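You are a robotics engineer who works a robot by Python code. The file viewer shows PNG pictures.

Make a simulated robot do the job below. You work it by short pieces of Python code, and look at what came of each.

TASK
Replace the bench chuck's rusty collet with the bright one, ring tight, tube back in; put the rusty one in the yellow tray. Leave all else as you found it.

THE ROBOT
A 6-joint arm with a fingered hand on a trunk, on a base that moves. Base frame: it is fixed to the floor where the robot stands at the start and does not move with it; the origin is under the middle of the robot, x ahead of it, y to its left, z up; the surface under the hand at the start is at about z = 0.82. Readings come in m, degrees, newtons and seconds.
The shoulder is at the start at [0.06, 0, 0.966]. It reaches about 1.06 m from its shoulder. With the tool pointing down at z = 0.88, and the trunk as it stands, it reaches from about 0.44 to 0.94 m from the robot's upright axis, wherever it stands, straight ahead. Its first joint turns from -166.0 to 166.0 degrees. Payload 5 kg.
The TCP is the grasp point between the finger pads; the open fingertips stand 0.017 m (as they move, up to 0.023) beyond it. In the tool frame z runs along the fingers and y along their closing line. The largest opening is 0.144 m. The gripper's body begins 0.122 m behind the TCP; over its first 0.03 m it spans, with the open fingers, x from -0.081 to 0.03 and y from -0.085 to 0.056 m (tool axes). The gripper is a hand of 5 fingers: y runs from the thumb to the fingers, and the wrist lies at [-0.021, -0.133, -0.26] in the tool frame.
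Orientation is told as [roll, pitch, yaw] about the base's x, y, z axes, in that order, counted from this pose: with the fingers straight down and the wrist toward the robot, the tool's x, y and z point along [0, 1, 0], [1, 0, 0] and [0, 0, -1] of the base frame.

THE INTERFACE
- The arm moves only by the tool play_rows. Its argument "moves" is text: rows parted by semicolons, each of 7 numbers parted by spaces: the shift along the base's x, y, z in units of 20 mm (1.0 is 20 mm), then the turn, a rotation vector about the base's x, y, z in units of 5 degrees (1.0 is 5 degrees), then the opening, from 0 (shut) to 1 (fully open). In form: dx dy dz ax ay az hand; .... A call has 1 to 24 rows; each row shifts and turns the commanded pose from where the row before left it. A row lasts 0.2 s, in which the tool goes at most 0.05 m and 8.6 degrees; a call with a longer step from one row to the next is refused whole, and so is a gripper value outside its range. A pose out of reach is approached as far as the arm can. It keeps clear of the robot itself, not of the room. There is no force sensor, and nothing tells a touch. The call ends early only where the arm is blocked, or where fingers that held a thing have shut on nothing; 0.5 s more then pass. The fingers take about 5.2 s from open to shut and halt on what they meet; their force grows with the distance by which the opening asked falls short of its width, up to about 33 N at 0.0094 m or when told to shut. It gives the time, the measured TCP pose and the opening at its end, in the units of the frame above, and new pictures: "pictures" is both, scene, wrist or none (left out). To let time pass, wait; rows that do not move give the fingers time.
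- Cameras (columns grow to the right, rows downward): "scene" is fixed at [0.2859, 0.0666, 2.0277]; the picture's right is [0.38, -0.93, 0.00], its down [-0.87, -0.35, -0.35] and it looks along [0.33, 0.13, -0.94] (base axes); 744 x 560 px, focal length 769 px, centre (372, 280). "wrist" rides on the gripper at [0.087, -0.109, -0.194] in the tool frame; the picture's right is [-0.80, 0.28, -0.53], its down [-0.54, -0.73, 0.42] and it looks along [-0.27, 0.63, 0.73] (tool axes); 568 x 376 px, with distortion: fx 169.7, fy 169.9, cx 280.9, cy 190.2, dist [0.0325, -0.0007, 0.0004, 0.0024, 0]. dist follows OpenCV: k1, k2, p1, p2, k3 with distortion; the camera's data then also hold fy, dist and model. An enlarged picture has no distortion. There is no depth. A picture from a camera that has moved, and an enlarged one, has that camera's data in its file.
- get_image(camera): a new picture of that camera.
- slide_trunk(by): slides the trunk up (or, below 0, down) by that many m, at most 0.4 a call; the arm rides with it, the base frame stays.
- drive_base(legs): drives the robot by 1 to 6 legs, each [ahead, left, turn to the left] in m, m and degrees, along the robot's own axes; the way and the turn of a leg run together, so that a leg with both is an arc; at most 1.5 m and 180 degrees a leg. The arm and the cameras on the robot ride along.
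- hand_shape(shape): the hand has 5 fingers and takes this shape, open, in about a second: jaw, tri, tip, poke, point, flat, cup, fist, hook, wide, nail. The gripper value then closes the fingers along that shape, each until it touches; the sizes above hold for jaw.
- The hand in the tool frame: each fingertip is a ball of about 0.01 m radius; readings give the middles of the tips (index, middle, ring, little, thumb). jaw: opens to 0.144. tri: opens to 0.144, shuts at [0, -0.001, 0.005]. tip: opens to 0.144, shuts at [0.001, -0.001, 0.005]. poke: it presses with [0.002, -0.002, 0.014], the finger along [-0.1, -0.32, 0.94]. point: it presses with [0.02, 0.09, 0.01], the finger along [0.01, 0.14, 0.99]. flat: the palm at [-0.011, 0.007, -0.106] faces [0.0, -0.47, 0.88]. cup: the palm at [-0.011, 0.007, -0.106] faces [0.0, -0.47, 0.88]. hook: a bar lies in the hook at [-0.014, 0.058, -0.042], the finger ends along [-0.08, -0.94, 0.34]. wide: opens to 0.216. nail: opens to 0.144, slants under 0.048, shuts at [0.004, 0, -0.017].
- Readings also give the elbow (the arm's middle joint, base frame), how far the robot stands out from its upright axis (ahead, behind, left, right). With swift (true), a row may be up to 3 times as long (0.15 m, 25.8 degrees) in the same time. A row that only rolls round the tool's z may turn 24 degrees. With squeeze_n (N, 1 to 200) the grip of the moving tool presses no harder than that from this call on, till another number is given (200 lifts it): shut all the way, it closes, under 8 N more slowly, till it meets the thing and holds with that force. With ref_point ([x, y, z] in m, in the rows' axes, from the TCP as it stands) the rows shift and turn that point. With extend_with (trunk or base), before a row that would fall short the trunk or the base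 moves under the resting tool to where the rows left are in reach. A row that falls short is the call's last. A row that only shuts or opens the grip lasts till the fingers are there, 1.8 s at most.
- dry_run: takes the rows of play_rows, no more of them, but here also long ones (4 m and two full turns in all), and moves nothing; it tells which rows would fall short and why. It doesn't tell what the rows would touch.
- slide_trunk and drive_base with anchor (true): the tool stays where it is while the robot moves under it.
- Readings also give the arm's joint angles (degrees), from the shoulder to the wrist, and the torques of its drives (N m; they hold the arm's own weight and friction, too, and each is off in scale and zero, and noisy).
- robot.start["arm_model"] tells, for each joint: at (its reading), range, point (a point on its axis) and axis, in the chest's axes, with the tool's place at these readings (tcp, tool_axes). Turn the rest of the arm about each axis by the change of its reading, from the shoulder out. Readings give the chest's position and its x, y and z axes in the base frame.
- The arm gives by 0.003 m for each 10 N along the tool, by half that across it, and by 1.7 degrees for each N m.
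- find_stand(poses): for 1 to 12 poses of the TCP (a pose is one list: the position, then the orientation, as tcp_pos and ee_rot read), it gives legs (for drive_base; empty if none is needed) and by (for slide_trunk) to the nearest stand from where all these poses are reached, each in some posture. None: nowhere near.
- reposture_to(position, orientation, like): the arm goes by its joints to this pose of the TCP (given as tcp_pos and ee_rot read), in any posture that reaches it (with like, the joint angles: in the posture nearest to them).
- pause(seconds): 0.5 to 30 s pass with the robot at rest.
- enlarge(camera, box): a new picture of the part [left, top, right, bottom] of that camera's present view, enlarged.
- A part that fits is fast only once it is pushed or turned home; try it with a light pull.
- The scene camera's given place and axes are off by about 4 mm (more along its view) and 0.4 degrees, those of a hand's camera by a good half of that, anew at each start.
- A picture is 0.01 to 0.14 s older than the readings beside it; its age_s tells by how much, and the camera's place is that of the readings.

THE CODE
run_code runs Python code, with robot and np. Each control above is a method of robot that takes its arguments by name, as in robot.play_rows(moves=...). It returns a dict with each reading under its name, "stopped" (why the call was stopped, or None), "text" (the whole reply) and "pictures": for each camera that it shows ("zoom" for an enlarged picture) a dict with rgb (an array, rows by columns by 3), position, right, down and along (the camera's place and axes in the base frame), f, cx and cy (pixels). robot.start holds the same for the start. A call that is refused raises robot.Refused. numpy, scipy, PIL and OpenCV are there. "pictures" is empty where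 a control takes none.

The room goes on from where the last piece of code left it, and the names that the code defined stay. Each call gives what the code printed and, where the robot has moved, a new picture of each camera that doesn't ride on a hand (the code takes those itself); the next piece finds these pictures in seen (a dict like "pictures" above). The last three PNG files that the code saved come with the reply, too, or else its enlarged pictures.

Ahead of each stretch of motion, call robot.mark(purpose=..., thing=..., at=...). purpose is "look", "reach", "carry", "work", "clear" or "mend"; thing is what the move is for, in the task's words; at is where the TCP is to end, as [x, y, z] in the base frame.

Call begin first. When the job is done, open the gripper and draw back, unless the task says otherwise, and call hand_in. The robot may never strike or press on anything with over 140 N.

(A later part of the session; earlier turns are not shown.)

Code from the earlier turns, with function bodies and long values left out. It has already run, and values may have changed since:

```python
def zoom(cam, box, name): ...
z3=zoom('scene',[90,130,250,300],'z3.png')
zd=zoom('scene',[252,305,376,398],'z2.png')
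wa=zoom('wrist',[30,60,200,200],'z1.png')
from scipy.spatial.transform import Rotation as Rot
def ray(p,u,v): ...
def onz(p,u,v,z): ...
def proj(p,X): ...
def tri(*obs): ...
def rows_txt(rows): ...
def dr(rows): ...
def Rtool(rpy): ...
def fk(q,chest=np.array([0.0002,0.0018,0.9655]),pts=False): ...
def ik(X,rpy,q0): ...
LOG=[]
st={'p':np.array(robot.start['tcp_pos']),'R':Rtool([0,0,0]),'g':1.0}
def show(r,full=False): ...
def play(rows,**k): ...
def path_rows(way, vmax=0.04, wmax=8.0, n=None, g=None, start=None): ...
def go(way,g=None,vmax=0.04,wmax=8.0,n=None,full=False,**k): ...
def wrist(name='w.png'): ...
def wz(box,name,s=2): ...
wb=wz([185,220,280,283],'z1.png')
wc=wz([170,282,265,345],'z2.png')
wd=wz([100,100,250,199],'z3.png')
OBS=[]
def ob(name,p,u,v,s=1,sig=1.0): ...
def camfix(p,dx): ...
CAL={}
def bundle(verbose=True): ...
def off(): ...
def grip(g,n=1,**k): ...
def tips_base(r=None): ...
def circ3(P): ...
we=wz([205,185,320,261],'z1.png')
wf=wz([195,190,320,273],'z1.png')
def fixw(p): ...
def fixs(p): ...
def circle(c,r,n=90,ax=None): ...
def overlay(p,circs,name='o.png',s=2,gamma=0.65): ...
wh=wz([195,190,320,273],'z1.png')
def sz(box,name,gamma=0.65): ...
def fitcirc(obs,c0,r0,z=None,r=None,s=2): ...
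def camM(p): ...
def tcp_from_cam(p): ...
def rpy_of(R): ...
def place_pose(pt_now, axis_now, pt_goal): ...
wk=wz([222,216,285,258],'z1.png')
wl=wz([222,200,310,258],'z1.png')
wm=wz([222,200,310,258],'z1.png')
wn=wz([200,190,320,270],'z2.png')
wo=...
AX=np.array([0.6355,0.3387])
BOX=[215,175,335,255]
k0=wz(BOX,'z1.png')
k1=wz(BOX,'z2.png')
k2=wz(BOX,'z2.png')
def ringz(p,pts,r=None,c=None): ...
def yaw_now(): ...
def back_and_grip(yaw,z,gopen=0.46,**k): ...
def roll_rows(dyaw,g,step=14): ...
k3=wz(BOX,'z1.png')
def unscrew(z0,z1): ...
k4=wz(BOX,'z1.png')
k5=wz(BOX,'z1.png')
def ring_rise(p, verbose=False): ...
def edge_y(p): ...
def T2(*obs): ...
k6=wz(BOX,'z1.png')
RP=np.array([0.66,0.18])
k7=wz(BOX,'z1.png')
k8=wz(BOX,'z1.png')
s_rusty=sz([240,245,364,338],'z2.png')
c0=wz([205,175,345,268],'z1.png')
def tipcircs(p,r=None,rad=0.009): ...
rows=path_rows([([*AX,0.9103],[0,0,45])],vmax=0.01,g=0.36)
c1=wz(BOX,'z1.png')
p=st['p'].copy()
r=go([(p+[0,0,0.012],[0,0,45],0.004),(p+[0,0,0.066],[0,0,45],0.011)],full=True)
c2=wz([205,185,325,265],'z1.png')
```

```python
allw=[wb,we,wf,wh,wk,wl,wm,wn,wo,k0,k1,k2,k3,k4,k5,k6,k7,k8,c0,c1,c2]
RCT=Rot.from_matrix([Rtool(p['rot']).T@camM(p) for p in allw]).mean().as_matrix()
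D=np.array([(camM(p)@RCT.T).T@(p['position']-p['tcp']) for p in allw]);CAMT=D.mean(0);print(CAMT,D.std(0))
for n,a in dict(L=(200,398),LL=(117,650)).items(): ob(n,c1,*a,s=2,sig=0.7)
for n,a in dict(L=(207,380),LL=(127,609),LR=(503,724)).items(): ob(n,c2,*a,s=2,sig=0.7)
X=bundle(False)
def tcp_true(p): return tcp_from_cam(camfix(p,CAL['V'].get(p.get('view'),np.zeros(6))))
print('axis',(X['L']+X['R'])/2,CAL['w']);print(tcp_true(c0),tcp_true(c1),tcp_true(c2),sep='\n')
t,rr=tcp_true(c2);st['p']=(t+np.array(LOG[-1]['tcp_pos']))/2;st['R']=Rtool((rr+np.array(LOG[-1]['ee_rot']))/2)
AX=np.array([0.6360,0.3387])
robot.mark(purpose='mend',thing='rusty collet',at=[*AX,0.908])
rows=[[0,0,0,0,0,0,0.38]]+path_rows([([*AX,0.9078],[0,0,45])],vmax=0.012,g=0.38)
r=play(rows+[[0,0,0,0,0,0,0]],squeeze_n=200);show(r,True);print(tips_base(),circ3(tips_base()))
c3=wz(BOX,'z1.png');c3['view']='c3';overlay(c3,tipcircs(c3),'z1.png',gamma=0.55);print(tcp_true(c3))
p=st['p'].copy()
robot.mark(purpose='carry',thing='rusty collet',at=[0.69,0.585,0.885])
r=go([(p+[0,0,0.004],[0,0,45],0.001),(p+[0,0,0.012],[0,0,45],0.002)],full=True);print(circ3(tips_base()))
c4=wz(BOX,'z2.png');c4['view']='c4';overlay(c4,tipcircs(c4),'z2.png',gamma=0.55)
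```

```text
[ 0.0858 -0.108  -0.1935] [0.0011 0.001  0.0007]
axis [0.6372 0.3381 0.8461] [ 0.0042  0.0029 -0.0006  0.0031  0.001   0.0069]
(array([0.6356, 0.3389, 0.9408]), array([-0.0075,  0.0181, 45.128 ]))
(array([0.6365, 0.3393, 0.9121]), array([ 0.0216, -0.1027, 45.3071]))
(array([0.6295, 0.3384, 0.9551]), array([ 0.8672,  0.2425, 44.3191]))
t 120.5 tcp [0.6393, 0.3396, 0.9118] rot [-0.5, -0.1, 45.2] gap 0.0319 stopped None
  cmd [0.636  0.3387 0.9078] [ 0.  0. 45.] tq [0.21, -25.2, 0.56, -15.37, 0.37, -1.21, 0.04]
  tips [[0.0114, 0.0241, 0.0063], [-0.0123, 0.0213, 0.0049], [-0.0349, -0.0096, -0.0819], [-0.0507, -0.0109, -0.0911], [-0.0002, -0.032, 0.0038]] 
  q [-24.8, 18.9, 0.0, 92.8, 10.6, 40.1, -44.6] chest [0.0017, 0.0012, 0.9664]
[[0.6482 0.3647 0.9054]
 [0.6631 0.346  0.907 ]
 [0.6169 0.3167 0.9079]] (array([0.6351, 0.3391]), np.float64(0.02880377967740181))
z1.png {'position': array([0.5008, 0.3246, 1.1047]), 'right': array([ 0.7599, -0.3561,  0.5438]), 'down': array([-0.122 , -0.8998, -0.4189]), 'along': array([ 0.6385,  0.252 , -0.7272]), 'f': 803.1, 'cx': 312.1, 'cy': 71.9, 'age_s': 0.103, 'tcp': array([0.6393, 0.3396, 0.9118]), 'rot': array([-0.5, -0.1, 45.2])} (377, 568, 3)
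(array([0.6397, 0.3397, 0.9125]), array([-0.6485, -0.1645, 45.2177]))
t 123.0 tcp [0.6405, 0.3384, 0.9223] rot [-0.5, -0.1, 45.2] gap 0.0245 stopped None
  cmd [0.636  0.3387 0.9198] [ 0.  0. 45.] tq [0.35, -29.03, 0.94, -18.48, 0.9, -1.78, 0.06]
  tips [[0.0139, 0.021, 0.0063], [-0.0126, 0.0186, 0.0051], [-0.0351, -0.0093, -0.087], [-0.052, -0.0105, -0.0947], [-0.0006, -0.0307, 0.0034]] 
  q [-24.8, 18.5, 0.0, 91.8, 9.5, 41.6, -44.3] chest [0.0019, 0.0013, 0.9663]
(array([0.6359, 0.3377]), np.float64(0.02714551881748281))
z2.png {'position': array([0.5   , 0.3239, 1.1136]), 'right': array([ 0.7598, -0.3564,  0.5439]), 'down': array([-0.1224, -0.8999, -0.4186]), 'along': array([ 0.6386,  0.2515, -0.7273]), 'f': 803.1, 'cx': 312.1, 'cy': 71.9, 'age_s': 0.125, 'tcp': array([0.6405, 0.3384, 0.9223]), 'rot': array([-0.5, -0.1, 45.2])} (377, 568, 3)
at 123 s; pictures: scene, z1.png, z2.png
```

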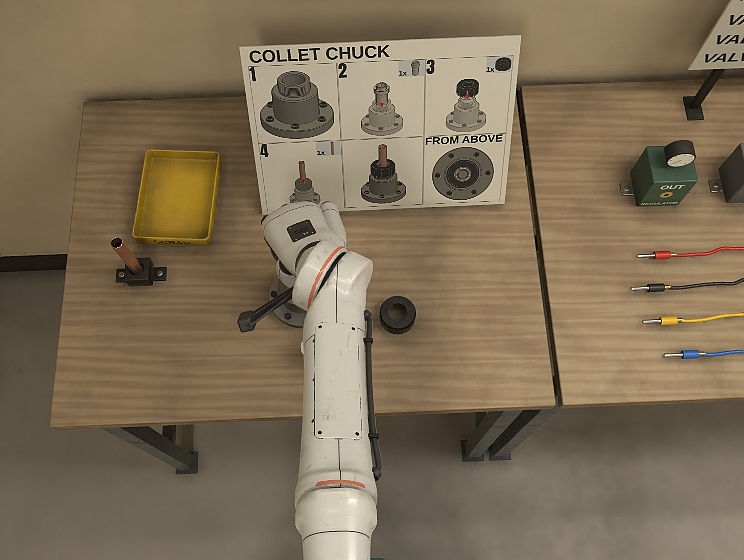

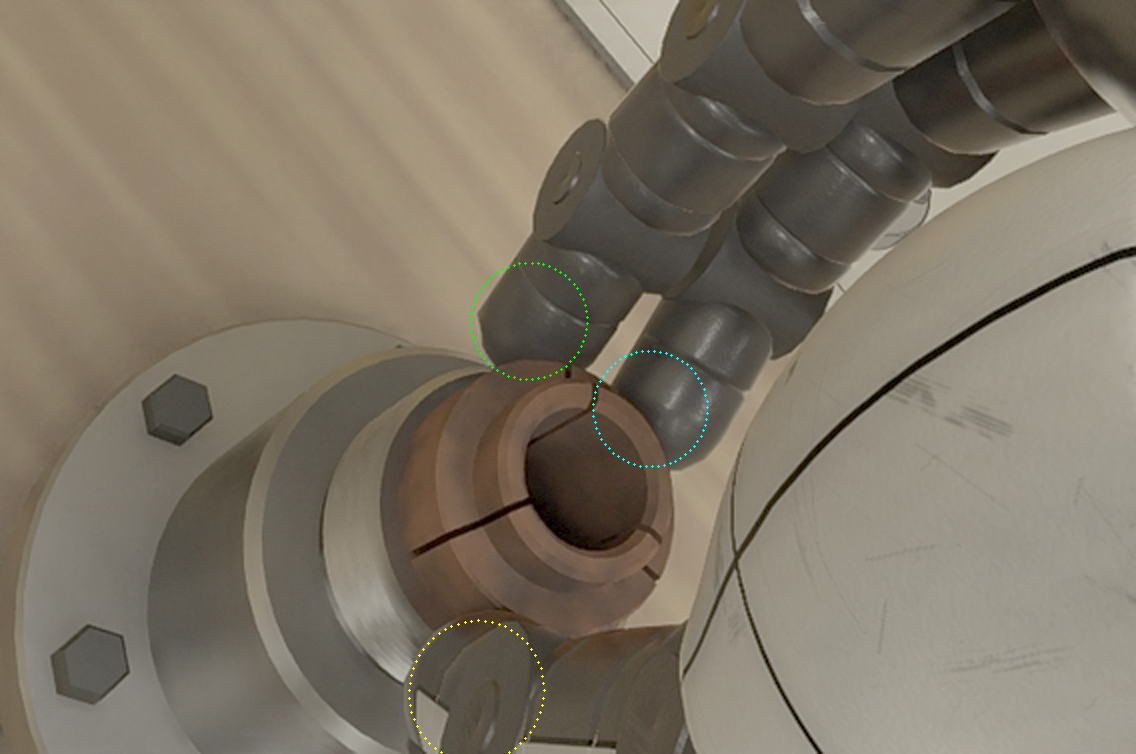

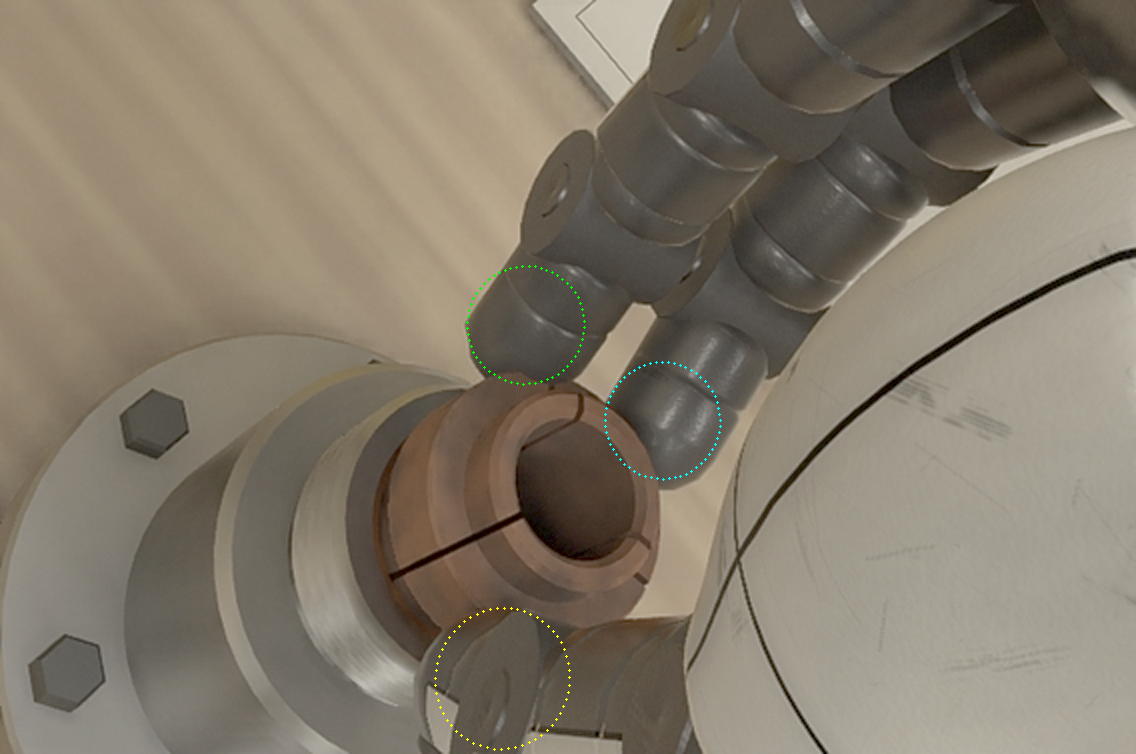

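```python
OBS[:]=[o for o in OBS if o[1]['view']!='c2']
X=bundle()
for n in ('L','LL','LR'): print(n,(proj(fixw(c2),X[n])+.5)*2-.5,(proj(fixw(c3),X[n])+.5)*2-.5,(proj(fixw(c4),X[n])+.5)*2-.5)
```

```text
chi2 91.63490353994821 dof 142
scene [-0.0019  0.0011 -0.0029 -0.0004 -0.0013  0.0006] 
wrist [ 0.0008  0.0013  0.0005 -0.002   0.0035 -0.0006] [0.0012 0.001  0.0016 0.0016 0.0017 0.0012]
L [0.6173 0.3798 0.8385] [0.0002 0.0003 0.0023]
LL [0.5911 0.3429 0.8387] [0.0003 0.0002 0.0023]
LR [0.6098 0.3019 0.8387] [0.0003 0.0003 0.0023]
R [0.6549 0.2978 0.8385] [0.0003 0.0003 0.0023]
UL [0.6624 0.3757 0.8384] [0.0003 0.0003 0.0023]
UR [0.6811 0.3348 0.8384] [0.0003 0.0003 0.0023]
b1 [0.5784 0.6307 0.8484] [0.0005 0.0004 0.0023]
b2 [0.5948 0.5956 0.8483] [0.0006 0.0005 0.0023]
b3 [0.5594 0.5796 0.8481] [0.0005 0.0004 0.0023]
b4 [0.5434 0.6144 0.8482] [0.0005 0.0004 0.0023]
bbl [0.7452 0.4614 0.8272] [0.002  0.0014 0.0047]
bore [0.5689 0.6056 0.8482] [0.0006 0.0005 0.0023]
cs1 [0.5318 0.2672 0.8814] [0.0004 0.0003 0.0024]
cs2 [0.5654 0.2643 0.8812] [0.0004 0.0003 0.0024]
cs3 [0.5514 0.2954 0.8793] [0.0004 0.0003 0.0026]
ctop [0.5497 0.2758 0.8882] [0.0004 0.0003 0.0024]
rs1 [0.6207 0.3384 0.9177] [0.0003 0.0003 0.0023]
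rs2 [0.6427 0.3259 0.9184] [0.0003 0.0003 0.0023]
rs3 [0.6431 0.3506 0.9177] [0.0003 0.0003 0.0023]
scl [0.5554 0.6344 0.8272] [0.0006 0.0004 0.0025]
scr [0.5822 0.5759 0.8268] [0.0005 0.0004 0.0023]
tube [0.6355 0.3383 0.9747] [0.0004 0.0003 0.0023]
big rs1 w9 [0.2899 2.4186]
big rs2 w9 [-0.3868 -2.5598]
L [[212.0306 373.8427]] [[181.0176 405.1021]] [[166.6391 414.5384]]
LL [[130.3581 601.6946]] [[ 93.7968 660.7967]] [[ 80.4733 664.2466]]
LR [[291.2719 786.6201]] [[277.6075 873.7197]] [[259.4481 871.264 ]]
at 123 s; pictures: none, as the robot has not moved
```

```python
for n,a in dict(L=(183,406),LL=(96,660)).items(): ob(n,c3,*a,s=2,sig=0.7)
for n,a in dict(L=(159,420),LL=(72,670)).items(): ob(n,c4,*a,s=2,sig=0.7)
for n,a in dict(L=(207,380),LL=(127,609),R=(503,724)).items(): ob(n,c2,*a,s=2,sig=0.7)
X=bundle(False);print('axis',(X['L']+X['R'])/2,CAL['w'])
for c in (c0,c1,c2,c3,c4): print(c['view'],tcp_true(c),c['tcp'],CAL['V'][c['view']])
print('bore c1',ringz(c1,[(540,455),(552,415),(590,397),(635,420),(661,478),(648,522),(612,539),(565,512)]))
print('bore c3',ringz(c3,[(525,465),(538,425),(575,408),(620,430),(646,488),(633,532),(597,549),(550,522)]))
print('bore c4',ringz(c4,[(515,477),(528,437),(565,420),(610,442),(635,500),(622,543),(585,560),(540,533)]))
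c5=wz([240,200,305,243],'z1.png');c5['view']='c4';overlay(c5,[],'z1.png',gamma=0.5)
print(tips_base())
```

```text
axis [0.636  0.3386 0.8384] [ 0.0008  0.0014  0.0007 -0.0019  0.0036 -0.0004]
c0 (array([0.6354, 0.3386, 0.9408]), array([-0.0135,  0.0316, 45.0956])) [0.6351 0.3391 0.9399] [-0.0004  0.0002 -0.0002 -0.0005 -0.0009  0.0001]
c1 (array([0.6362, 0.3386, 0.9121]), array([ 0.0085, -0.077 , 45.2547])) [0.6359 0.3375 0.9125] [ 0.0003 -0.0002  0.0001  0.0003  0.0006  0.    ]
c2 (array([0.6367, 0.3388, 0.9612]), array([ 0.0494, -0.0002, 45.2873])) [0.6362 0.3385 0.9616] [ 0.0002 -0.0006  0.0003  0.0013  0.0006  0.0001]
c3 (array([0.6393, 0.3397, 0.9124]), array([-0.628 , -0.1417, 45.2231])) [0.6393 0.3396 0.9118] [-0.0003  0.0001 -0.0001 -0.0002 -0.0005  0.    ]
c4 (array([0.6399, 0.3391, 0.9219]), array([-0.6995, -0.224 , 45.1891])) [0.6405 0.3384 0.9223] [ 0.0006 -0.0004  0.0003  0.0008  0.0012 -0.0001]
bore c1 (array([0.9178, 0.0101]), np.float64(0.00028))
bore c3 (array([0.9181, 0.0099]), np.float64(0.0005))
bore c4 (array([0.9249, 0.0099]), np.float64(0.00062))
z1.png {'position': array([0.5   , 0.3239, 1.1136]), 'right': array([ 0.7598, -0.3564,  0.5439]), 'down': array([-0.1224, -0.8999, -0.4186]), 'along': array([ 0.6386,  0.2515, -0.7273]), 'f': 1484.9, 'cx': 357.5, 'cy': -84.7, 'age_s': 0.125, 'tcp': array([0.6405, 0.3384, 0.9223]), 'rot': array([-0.5, -0.1, 45.2])} (377, 568, 3)
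[[0.6455 0.3631 0.9159]
 [0.6626 0.3427 0.9173]
 [0.6193 0.3162 0.9189]]
at 123 s; pictures: z1.png
```

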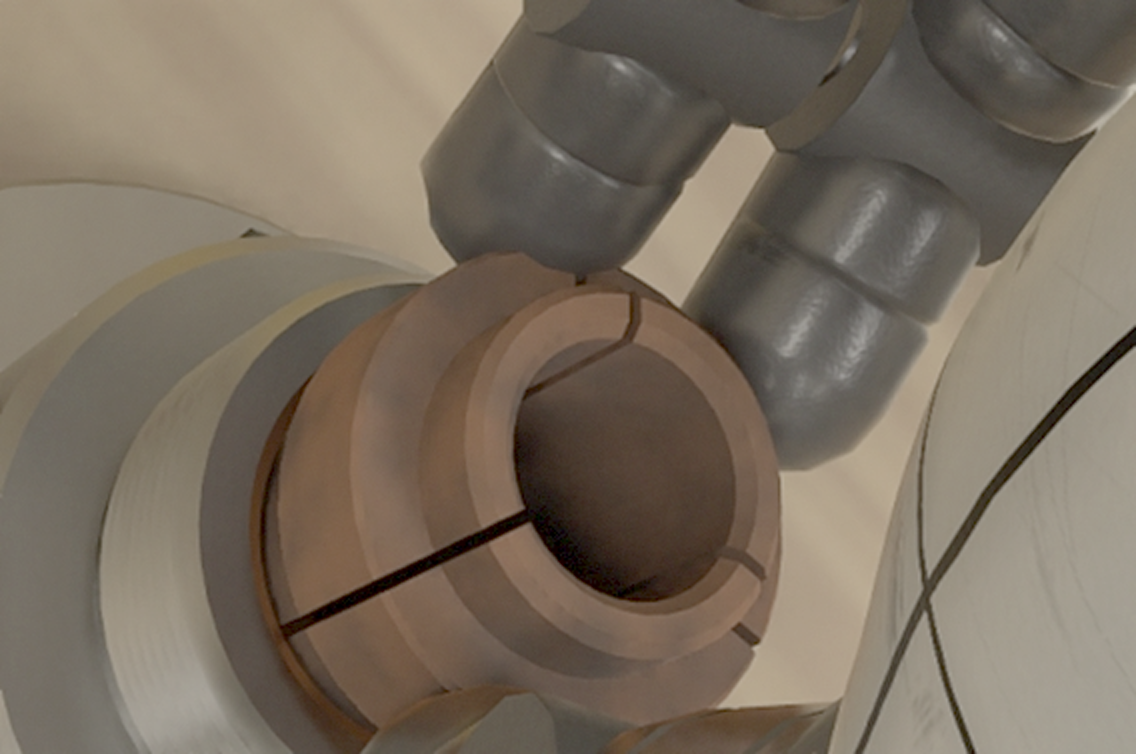

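```python
st['p']=np.array([0.6400,0.3390,0.9227]);st['R']=Rtool([-0.58,-0.15,45.2])
AX=np.array([0.6360,0.3386])
robot.mark(purpose='mend',thing='rusty collet',at=[*AX,0.9075])
rows=path_rows([([0.6395,0.339,0.916],[-0.58,-0.15,45.2])],vmax=0.004)+[[0,0,0,0,0,0,0.35]]
r=play(rows);show(r)
rows=path_rows([([*AX,0.9073],[0,-1.8,45])],vmax=0.005)+[[0,0,0,0,0,0,0.35],[0,0,0,0,0,0,0]]
r=play(rows,squeeze_n=25);show(r,True);print(tips_base(),circ3(tips_base()))
c6=wz(BOX,'z1.png');c6['view']='c6';overlay(c6,tipcircs(c6),'z1.png',gamma=0.55);print(tcp_true(c6))
p=st['p'].copy()
robot.mark(purpose='carry',thing='rusty collet',at=[0.69,0.585,0.885])
r=go([(p+[0,0,0.005],[0,-1.8,45],0.001),(p+[0,0,0.015],[0,-1.8,45],0.0025)],full=True);print(tips_base(),circ3(tips_base()))
c7=wz(BOX,'z2.png');c7['view']='c7';overlay(c7,tipcircs(c7),'z2.png',gamma=0.55);print(tcp_true(c7))
```

```text
t 125.1 tcp [0.6384, 0.3393, 0.9156] rot [-0.5, 0.0, 45.2] gap 0.0518 stopped None
  cmd [0.6395 0.339  0.916 ] [-0.58 -0.15 45.2 ] tq [0.75, -27.21, 0.8, -17.75, 0.77, -1.75, -0.08]
t 127.7 tcp [0.6344, 0.3376, 0.912] rot [0.1, -1.7, 45.1] gap 0.0358 stopped None
  cmd [0.636  0.3386 0.9073] [ 0.  -1.8 45. ] tq [0.01, -22.09, 0.4, -13.43, 0.49, -1.36, -0.05]
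  tips [[0.0119, 0.0253, 0.0046], [-0.0126, 0.0256, 0.0053], [-0.0351, -0.0101, -0.0866], [-0.051, -0.0107, -0.0951], [0.001, -0.0264, 0.003]] 
  q [-24.4, 17.6, 0.0, 95.2, 14.7, 37.8, -47.1] chest [0.0001, 0.0021, 0.9667]
[[0.6439 0.364  0.9082]
 [0.6615 0.3469 0.9074]
 [0.6151 0.3197 0.9082]] (array([0.6356, 0.3379]), np.float64(0.027413758307244764))
z1.png {'position': array([0.4938, 0.3191, 1.1012]), 'right': array([ 0.7526, -0.3731,  0.5425]), 'down': array([-0.1175, -0.8868, -0.4469]), 'along': array([ 0.6479,  0.2727, -0.7113]), 'f': 803.1, 'cx': 312.1, 'cy': 71.9, 'age_s': 0.105, 'tcp': array([0.6344, 0.3376, 0.912 ]), 'rot': array([ 0.1, -1.7, 45.1])} (377, 568, 3)
(array([0.6351, 0.3397, 0.9113]), array([ 0.0379, -1.8822, 45.1422]))
t 130.4 tcp [0.6359, 0.3382, 0.9213] rot [0.3, -1.6, 45.2] gap 0.0317 stopped None
  cmd [0.636  0.3386 0.9223] [ 0.  -1.8 45. ] tq [1.8, -27.95, 0.79, -19.63, 0.9, -2.22, 0.01]
  tips [[0.0132, 0.0241, 0.0044], [-0.013, 0.0234, 0.0053], [-0.036, -0.0057, -0.0924], [-0.0512, -0.0089, -0.1006], [-0.0003, -0.0268, 0.0039]] 
  q [-24.3, 17.3, 0.0, 94.2, 13.6, 39.5, -46.8] chest [0.0006, 0.0024, 0.9666]
[[0.6436 0.3647 0.9176]
 [0.6617 0.3458 0.9166]
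 [0.6173 0.3191 0.9167]] (array([0.6356, 0.3389]), np.float64(0.02698844237211812))
z2.png {'position': array([0.4947, 0.3192, 1.1121]), 'right': array([ 0.7549, -0.3721,  0.54  ]), 'down': array([-0.1193, -0.8876, -0.4449]), 'along': array([ 0.6449,  0.2715, -0.7144]), 'f': 803.1, 'cx': 312.1, 'cy': 71.9, 'age_s': 0.127, 'tcp': array([0.6359, 0.3382, 0.9213]), 'rot': array([ 0.3, -1.6, 45.2])} (377, 568, 3)
(array([0.6352, 0.3395, 0.9216]), array([ 0.1372, -1.6444, 45.1434]))
at 130 s; pictures: scene, z1.png, z2.png
```

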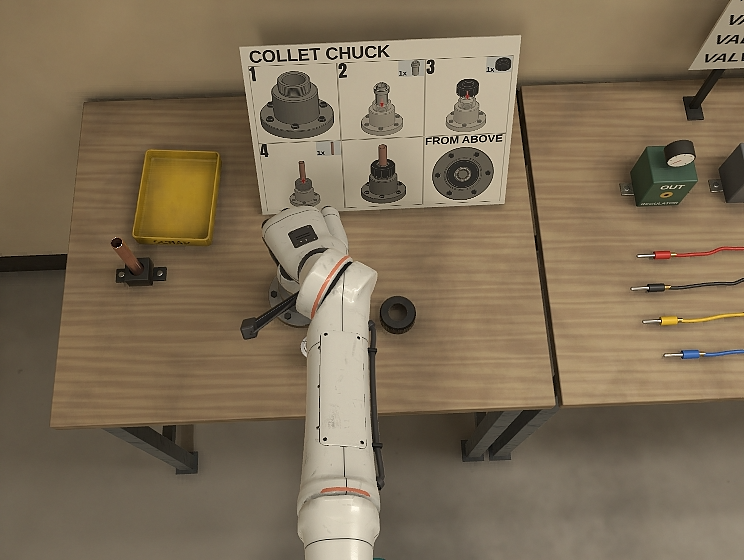

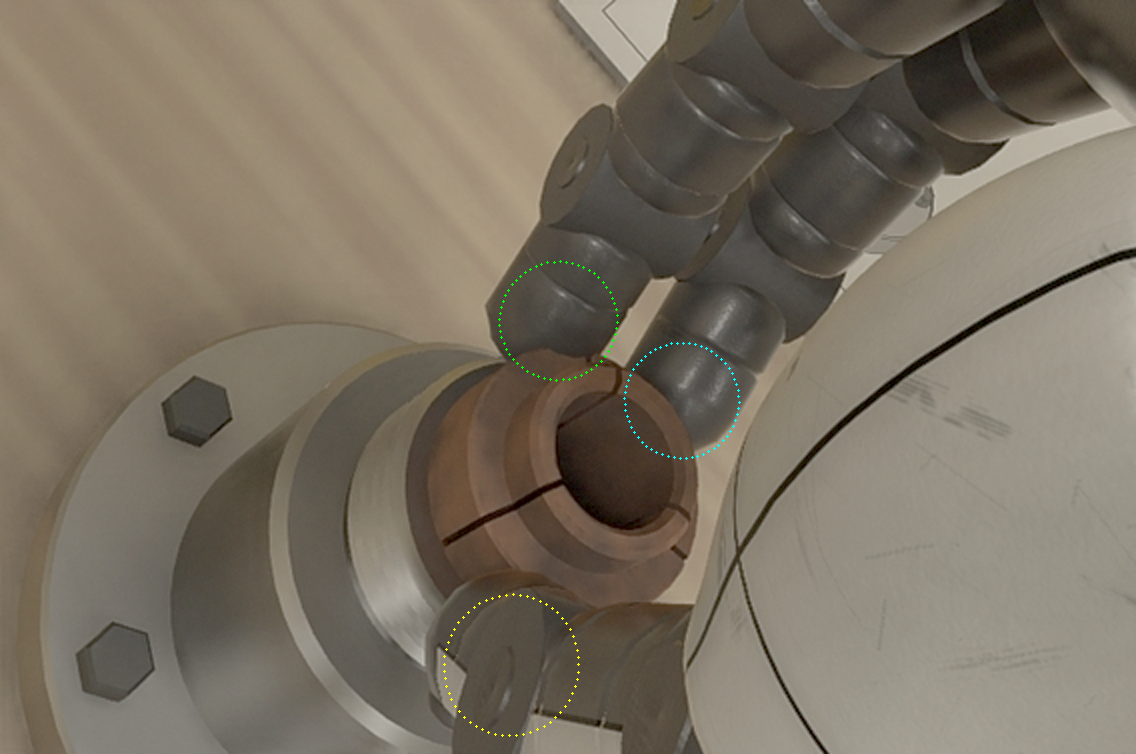

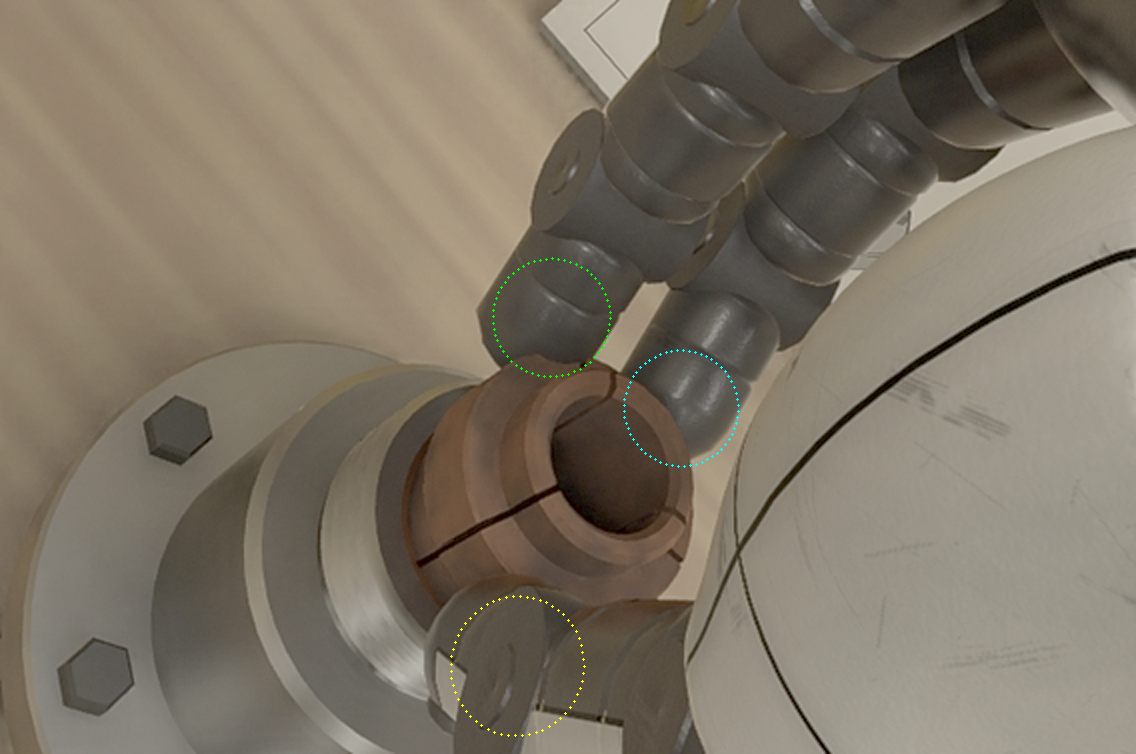

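```python
p=st['p'].copy()
r=go([(p+[0,0,0.034],[0,-1.8,45],0.006)],full=True);print(tips_base(),circ3(tips_base()))
c8=wz(BOX,'z2.png');c8['view']='c8';overlay(c8,tipcircs(c8),'z2.png',gamma=0.55);print(tcp_true(c8))
```

```text
t 132.1 tcp [0.6357, 0.3381, 0.9557] rot [0.2, -1.7, 45.2] gap 0.0316 stopped None
  cmd [0.636  0.3386 0.9563] [ 0.  -1.8 45. ] tq [0.82, -27.79, 1.05, -18.93, 0.99, -1.87, -0.05]
  tips [[0.0132, 0.0241, 0.0044], [-0.013, 0.0234, 0.0053], [-0.036, -0.0057, -0.0924], [-0.0512, -0.0089, -0.1006], [-0.0003, -0.0268, 0.0039]] 
  q [-24.3, 15.7, 0.0, 91.2, 9.9, 44.4, -45.2] chest [0.0012, 0.0014, 0.9667]
[[0.6434 0.3646 0.9521]
 [0.6615 0.3457 0.9511]
 [0.6171 0.319  0.951 ]] (array([0.6354, 0.3388]), np.float64(0.02698822279410132))
z2.png {'position': array([0.4947, 0.3171, 1.1478]), 'right': array([ 0.7554, -0.3722,  0.5393]), 'down': array([-0.1181, -0.8869, -0.4466]), 'along': array([ 0.6445,  0.2736, -0.7139]), 'f': 803.1, 'cx': 312.1, 'cy': 71.9, 'age_s': 0.103, 'tcp': array([0.6357, 0.3381, 0.9557]), 'rot': array([ 0.2, -1.7, 45.2])} (377, 568, 3)
(array([0.6352, 0.3379, 0.9574]), array([ 0.2139, -1.7206, 45.2143]))
at 132 s; pictures: scene, z2.png
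```

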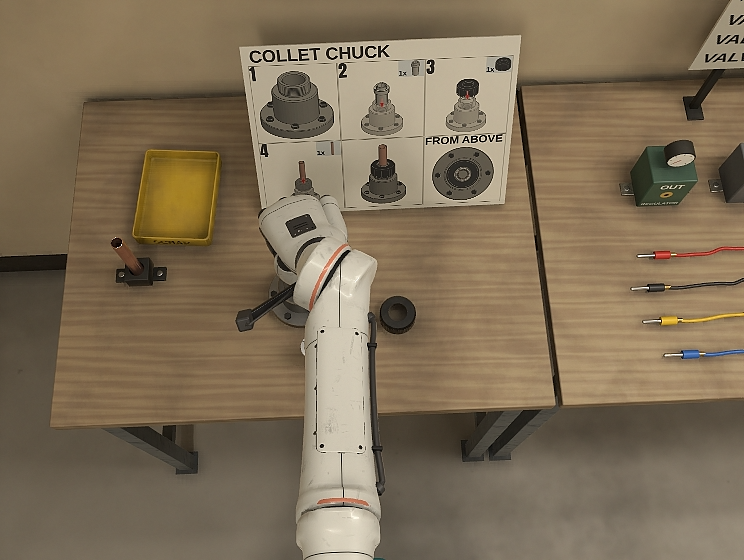

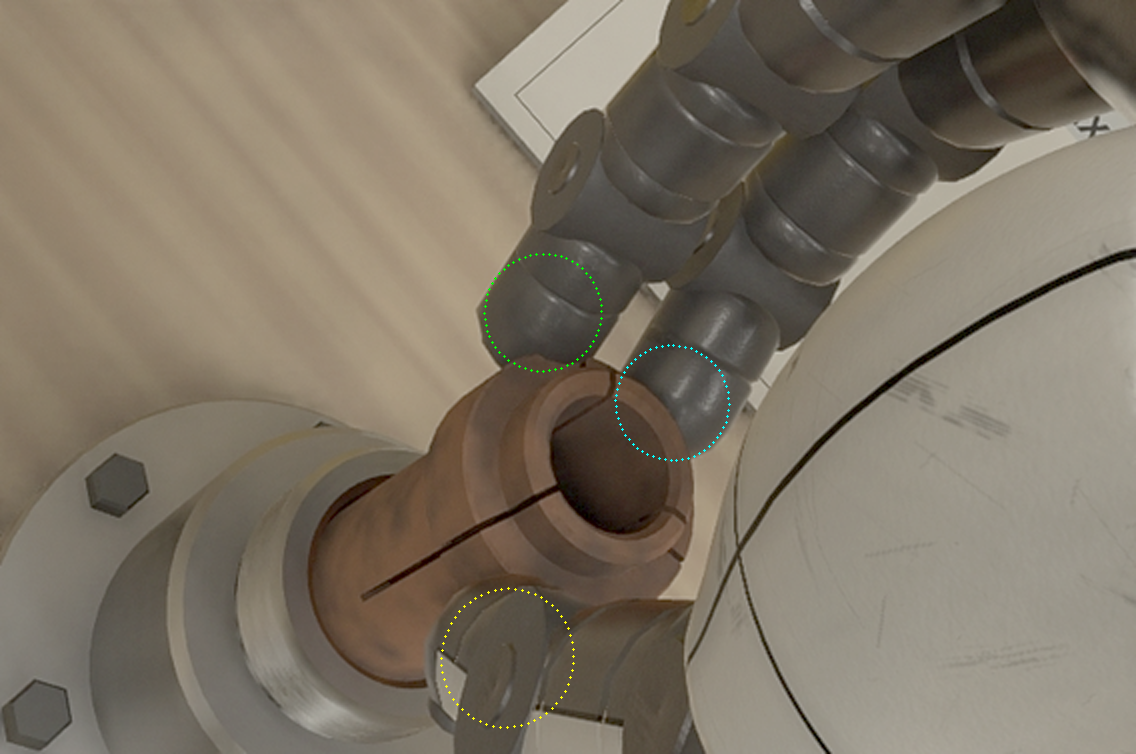

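```python
p=st['p'].copy();R_=[0,-1.8,45];R2=[0,-1.8,38]
TP=np.array([0.688,0.588])
robot.mark(purpose='carry',thing='rusty collet',at=[*TP,0.8845])
rows=path_rows([(p+[0,0,0.02],R_,0.009),([0.65,0.41,0.977],R_),([0.68,0.55,0.932],R2),([*TP,0.905],R2,0.02),([*TP,0.8845],R2,0.006)],vmax=0.026)
print(len(rows));d=dr(rows)
if 'every row' in d['text']:
    r=play(rows);show(r,True)
    c9=wz([190,170,340,270],'z1.png');c9['view']='c9';print(tcp_true(c9))
    c9b=wz(BOX,'z2.png');c9b['view']='c9';overlay(c9b,[],'z2.png',gamma=0.55)
    s_empty=sz([240,245,364,338],'z3.png')
```

```text
18
every row is in reach
fingertips at the last pose, as now bent (base frame): [[0.698, 0.613, 0.88], [0.715, 0.593, 0.88], [0.703, 0.554, 0.976], [0.711, 0.54, 0.984], [0.666, 0.571, 0.879]]
t 136.1 tcp [0.6871, 0.5876, 0.8859] rot [-0.1, -1.6, 38.2] gap 0.033 stopped None
  cmd [0.688  0.588  0.8845] [ 0.  -1.8 38. ] tq [0.26, -38.98, 0.86, -18.59, -0.12, -2.47, 0.02]
  tips [[0.0127, 0.0236, 0.0051], [-0.0122, 0.0244, 0.0042], [-0.0358, -0.0063, -0.0927], [-0.0512, -0.0089, -0.1006], [0.0001, -0.0273, 0.0027]] 
  q [-42.3, 51.9, 0.0, 45.0, -17.3, 51.7, -7.8] chest [0.001, 0.0024, 0.9666]
z1.png {'position': array([0.545 , 0.5846, 1.0758]), 'right': array([ 0.7032, -0.4592,  0.5427]), 'down': array([-0.2231, -0.8674, -0.4448]), 'along': array([ 0.6751,  0.1918, -0.7124]), 'f': 643.7, 'cx': 343.9, 'cy': 76.4, 'age_s': 0.117, 'tcp': array([0.6871, 0.5876, 0.8859]), 'rot': array([-0.1, -1.6, 38.2])} (377, 568, 3)
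(array([0.6876, 0.5878, 0.8858]), array([-0.0207, -1.7585, 38.2812]))
z2.png {'position': array([0.545 , 0.5846, 1.0758]), 'right': array([ 0.7032, -0.4592,  0.5427]), 'down': array([-0.2231, -0.8674, -0.4448]), 'along': array([ 0.6751,  0.1918, -0.7124]), 'f': 803.1, 'cx': 312.1, 'cy': 71.9, 'age_s': 0.117, 'tcp': array([0.6871, 0.5876, 0.8859]), 'rot': array([-0.1, -1.6, 38.2])} (377, 568, 3)
at 136 s; pictures: scene, z1.png, z2.png, z3.png
```

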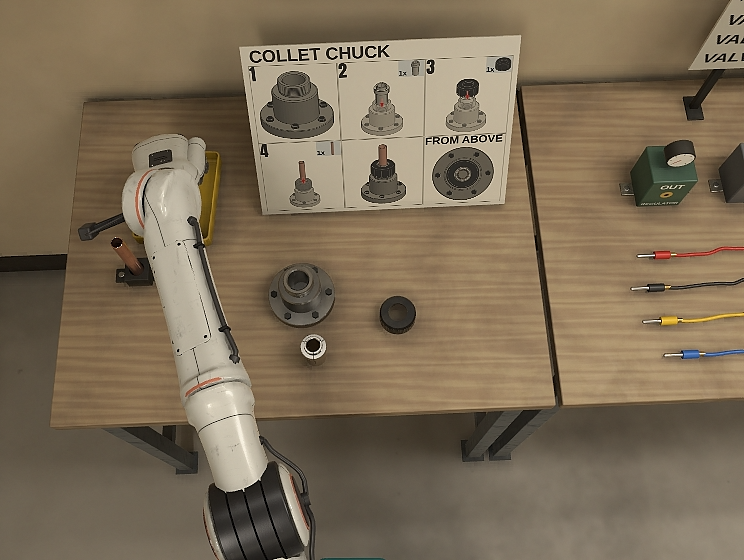

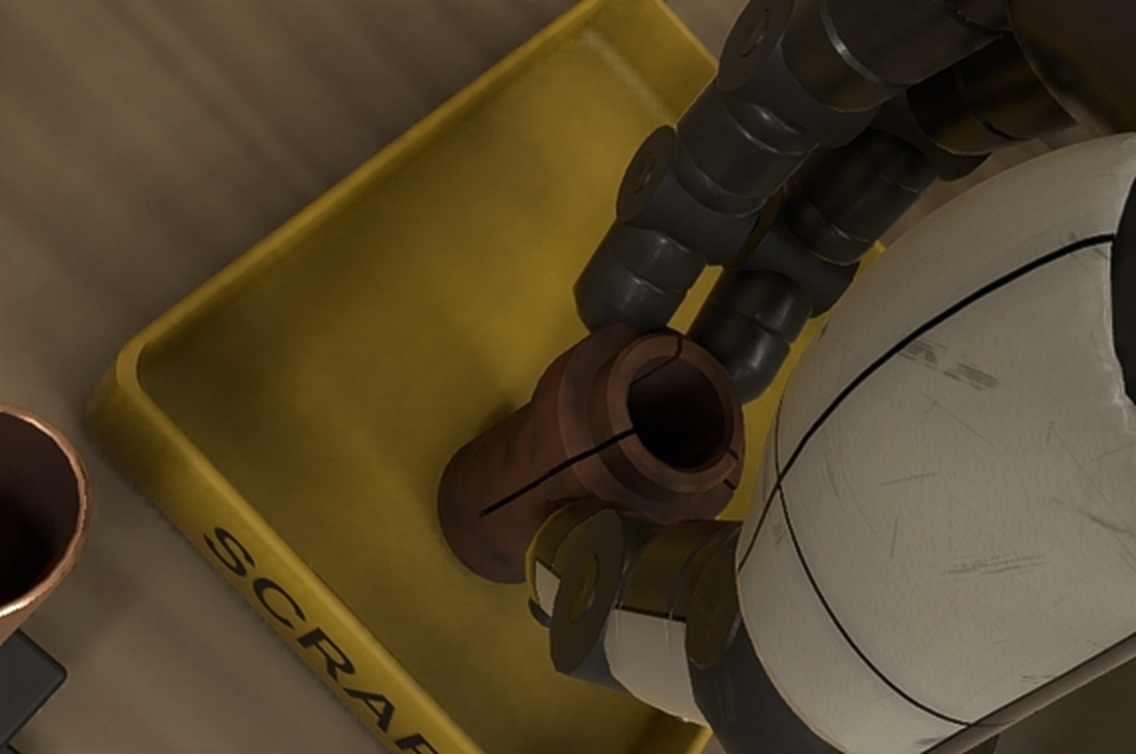

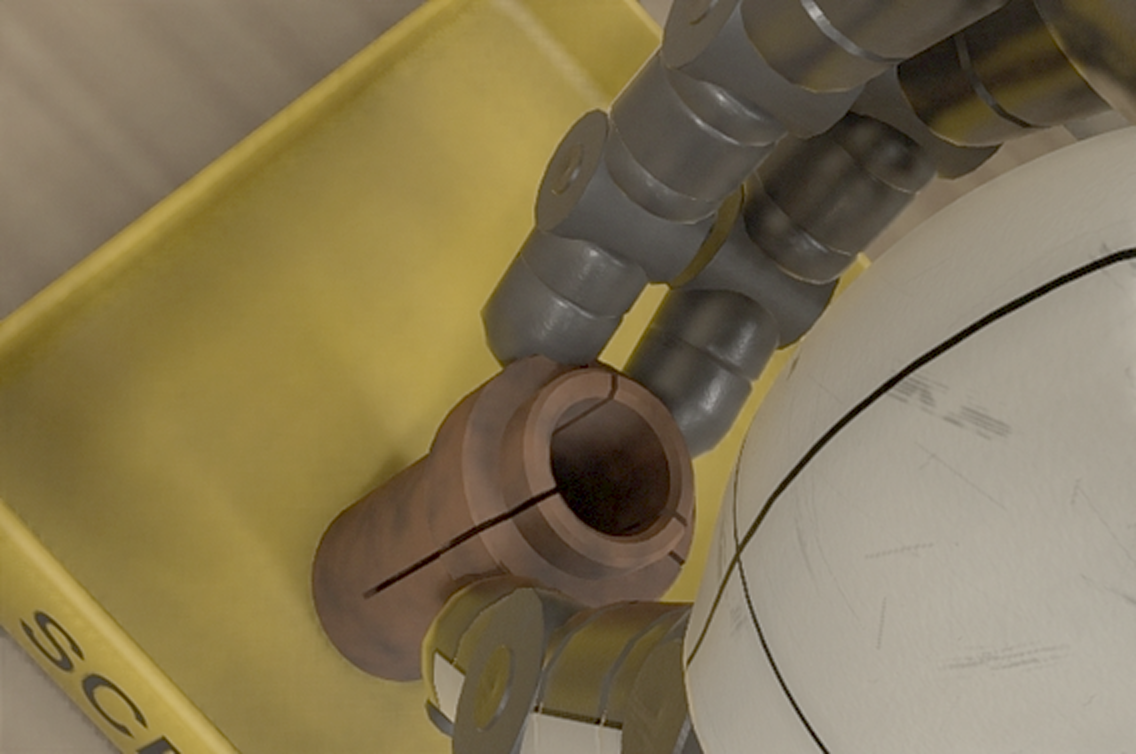

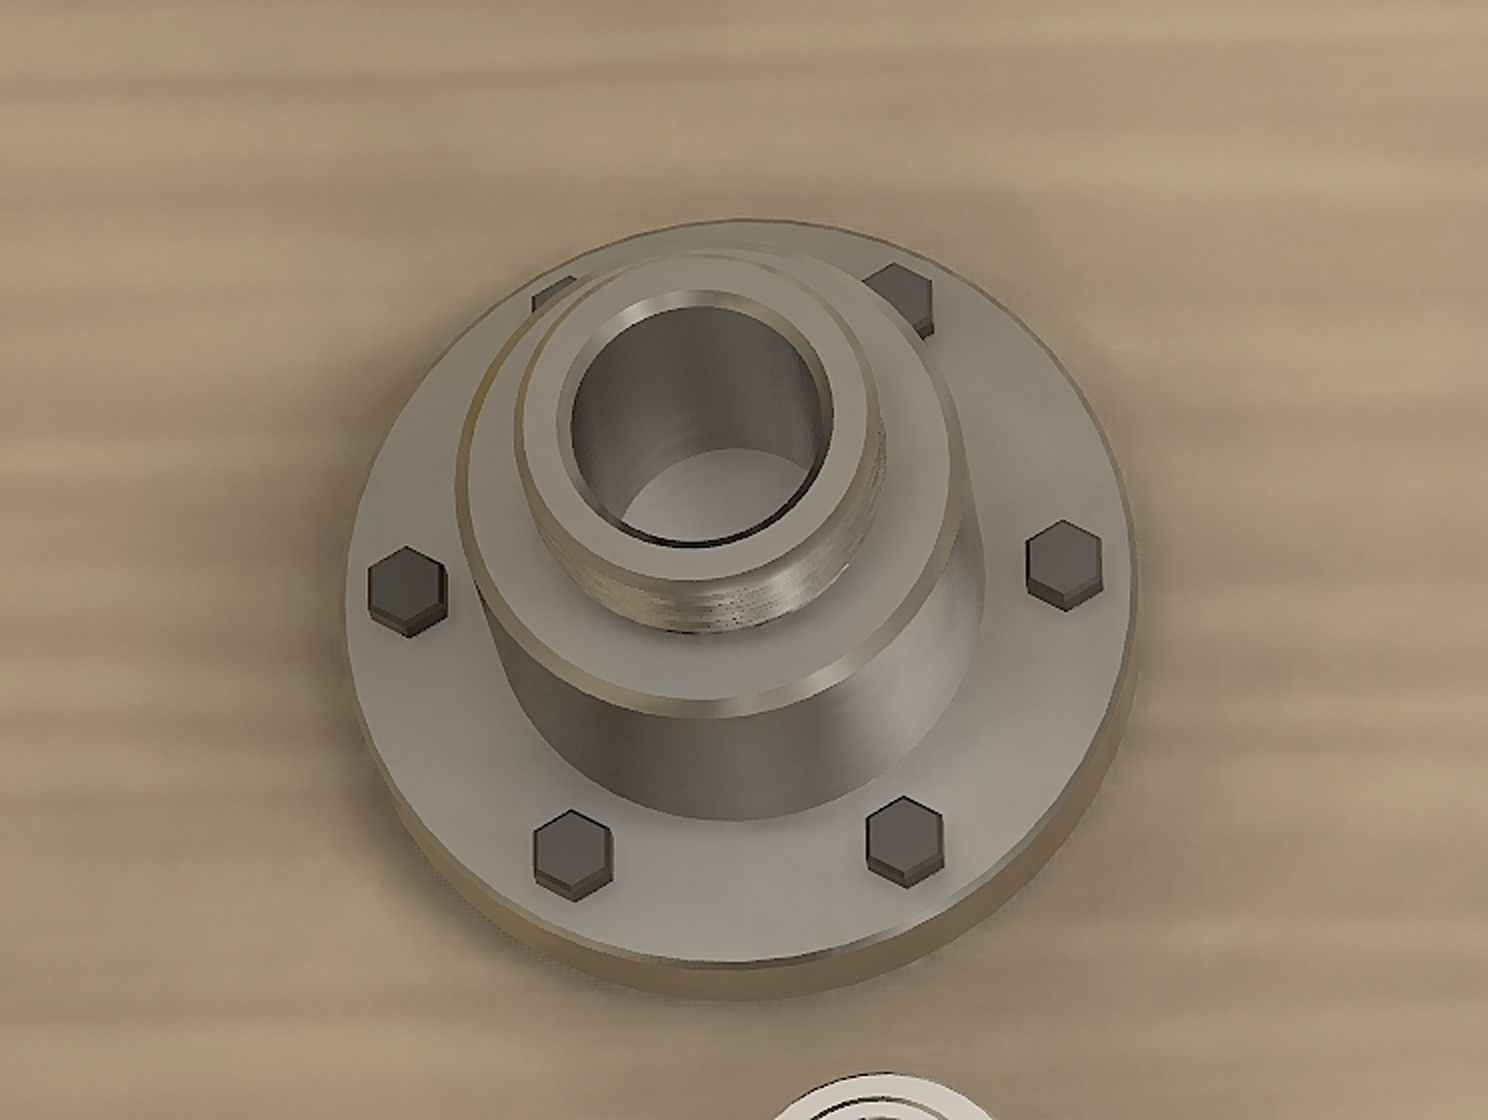

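```python
r=play([[0,0,-0.09,0,0,0,0]]);show(r)
print('bore',fitcirc([(s_empty,[(571,425),(607,342),(700,305),(785,338),(821,418),(785,508),(695,542),(607,508)])],[0.636,0.339,0.9],0.016,z=0.897))
print('bore chamfer',fitcirc([(s_empty,[(556,425),(598,328),(700,289),(795,326),(834,415),(793,511),(695,549),(596,511)])],[0.636,0.339,0.9],0.016,z=0.8985))
print('floor',ringz(s_empty,[(622,515),(650,477),(690,455),(740,447),(785,456),(808,469)],r=0.0164))
d2=lambda L:[(2*u+.5,2*v+.5) for u,v in L]
print('bright flange',fitcirc([(zd,d2([(293,252),(315,200),(368,177),(420,197),(443,248),(422,302),(368,324),(314,302)])),(wc,[(370,410),(395,305),(460,222),(555,187),(640,222),(679,320),(650,440),(580,520),(490,551),(400,505)]),(wa,[(363,600),(385,565),(450,549),(520,568),(544,605),(520,645),(465,660),(395,642)])],[0.55,0.276,0.88],0.02))
print('bright bottom',fitcirc([(zd,d2([(330,338),(355,362),(385,370),(420,358),(441,330)])),(wc,[(317,360),(335,290),(375,235),(430,206),(325,415)]),(wa,[(450,712),(490,724),(530,717),(555,690)])],[0.55,0.276,0.82],0.016))
```

```text
t 136.6 tcp [0.687, 0.5881, 0.8842] rot [0.0, -1.8, 38.2] gap 0.0335 stopped None
  cmd [0.688  0.588  0.8827] [ 0.  -1.8 38. ] tq [0.7, -35.58, 0.54, -17.22, -0.16, -2.16, -0.03]
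bore (array([0.6358, 0.3385, 0.897 , 0.0166]), 0.00017)
bore chamfer (array([0.6359, 0.3386, 0.8985, 0.0182]), 0.00013)
floor (array([0.9155, 0.015 ]), np.float64(0.00374))
bright flange (array([0.5496, 0.2754, 0.8795, 0.0198]), 0.00045)
bright bottom (array([0.5495, 0.2754, 0.8212, 0.0163]), 0.00029)
at 137 s; pictures: scene
```

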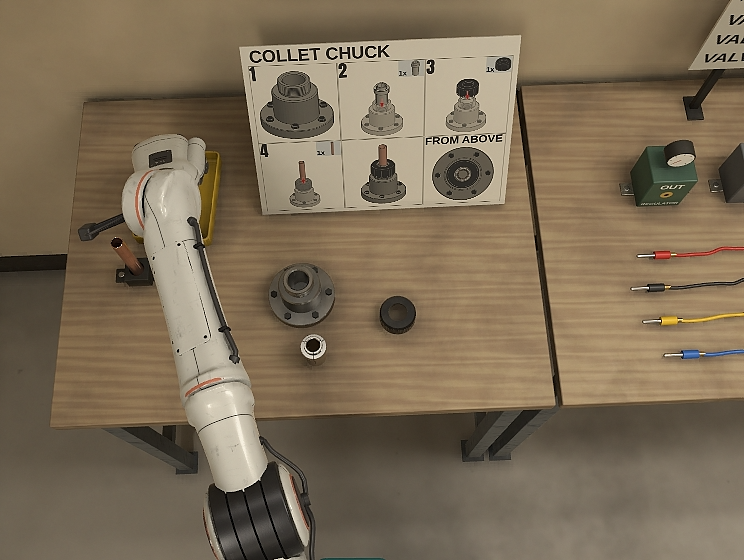

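```python
BP=np.array([0.5496,0.2754]);RB=[0,-1.8,60]
robot.mark(purpose='clear',thing='rusty collet',at=[*TP,0.925])
r=play([[0,0,0,0,0,0,0.38]]);show(r)
st['p']+=np.array([-0.0005,0,0.0005])
robot.mark(purpose='reach',thing='bright collet',at=[*BP,0.881])
rows=path_rows([([0.6875,0.588,0.922],R2,0.014),([0.66,0.52,0.945],[0,-1.8,42]),([0.565,0.31,0.945],[0,-1.8,58]),([*BP,0.915],RB,0.018)],vmax=0.032)
d=dr(rows)
if 'every row' in d['text']:
    r=play(rows);show(r,True)
    b0=wz([190,130,360,270],'z1.png');b0['view']='b0';print(tcp_true(b0))
    b1=wz(BOX,'z2.png');b1['view']='b0';overlay(b1,[([*BP,0.8795],0.0198),([*BP,0.8212],0.0163)],'z2.png',gamma=0.7)
```

```text
t 138.1 tcp [0.6872, 0.5874, 0.8813] rot [0.1, -1.6, 38.2] gap 0.054 stopped None
  cmd [0.688  0.588  0.8827] [ 0.  -1.8 38. ] tq [0.62, -38.52, 0.48, -18.32, -0.1, -2.42, -0.02]
every row is in reach
fingertips at the last pose, as now bent (base frame): [[0.558, 0.314, 0.909], [0.579, 0.302, 0.91], [0.574, 0.248, 0.996], [0.588, 0.237, 1.005], [0.53, 0.242, 0.908]]
t 142.1 tcp [0.5468, 0.2752, 0.9139] rot [0.2, -1.6, 60.0] gap 0.0539 stopped None
  cmd [0.5496 0.2754 0.915 ] [-0.  -1.8 60. ] tq [0.32, -20.69, 0.57, -16.47, 1.52, -0.42, -0.03]
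  tips [[0.0121, 0.0366, 0.0058], [-0.0115, 0.037, 0.0049], [-0.0342, -0.0097, -0.0785], [-0.0512, -0.0108, -0.0881], [-0.0001, -0.0399, 0.0051]] 
  q [-17.9, 5.4, 0.0, 110.5, 27.8, 47.6, -80.2] chest [0.0009, 0.0003, 0.9649]
z1.png {'position': array([0.4176, 0.2199, 1.1044]), 'right': array([ 0.8259, -0.1647,  0.5393]), 'down': array([ 0.1147, -0.8873, -0.4466]), 'along': array([ 0.5521,  0.4307, -0.7139]), 'f': 459.5, 'cx': 300.4, 'cy': 162.2, 'age_s': 0.125, 'tcp': array([0.5468, 0.2752, 0.9139]), 'rot': array([ 0.2, -1.6, 60. ])} (377, 568, 3)
(array([0.548 , 0.2763, 0.914 ]), array([ 0.2157, -1.722 , 60.1669]))
z2.png {'position': array([0.4176, 0.2199, 1.1044]), 'right': array([ 0.8259, -0.1647,  0.5393]), 'down': array([ 0.1147, -0.8873, -0.4466]), 'along': array([ 0.5521,  0.4307, -0.7139]), 'f': 803.1, 'cx': 312.1, 'cy': 71.9, 'age_s': 0.125, 'tcp': array([0.5468, 0.2752, 0.9139]), 'rot': array([ 0.2, -1.6, 60. ])} (377, 568, 3)
at 142 s; pictures: scene, z1.png, z2.png
```

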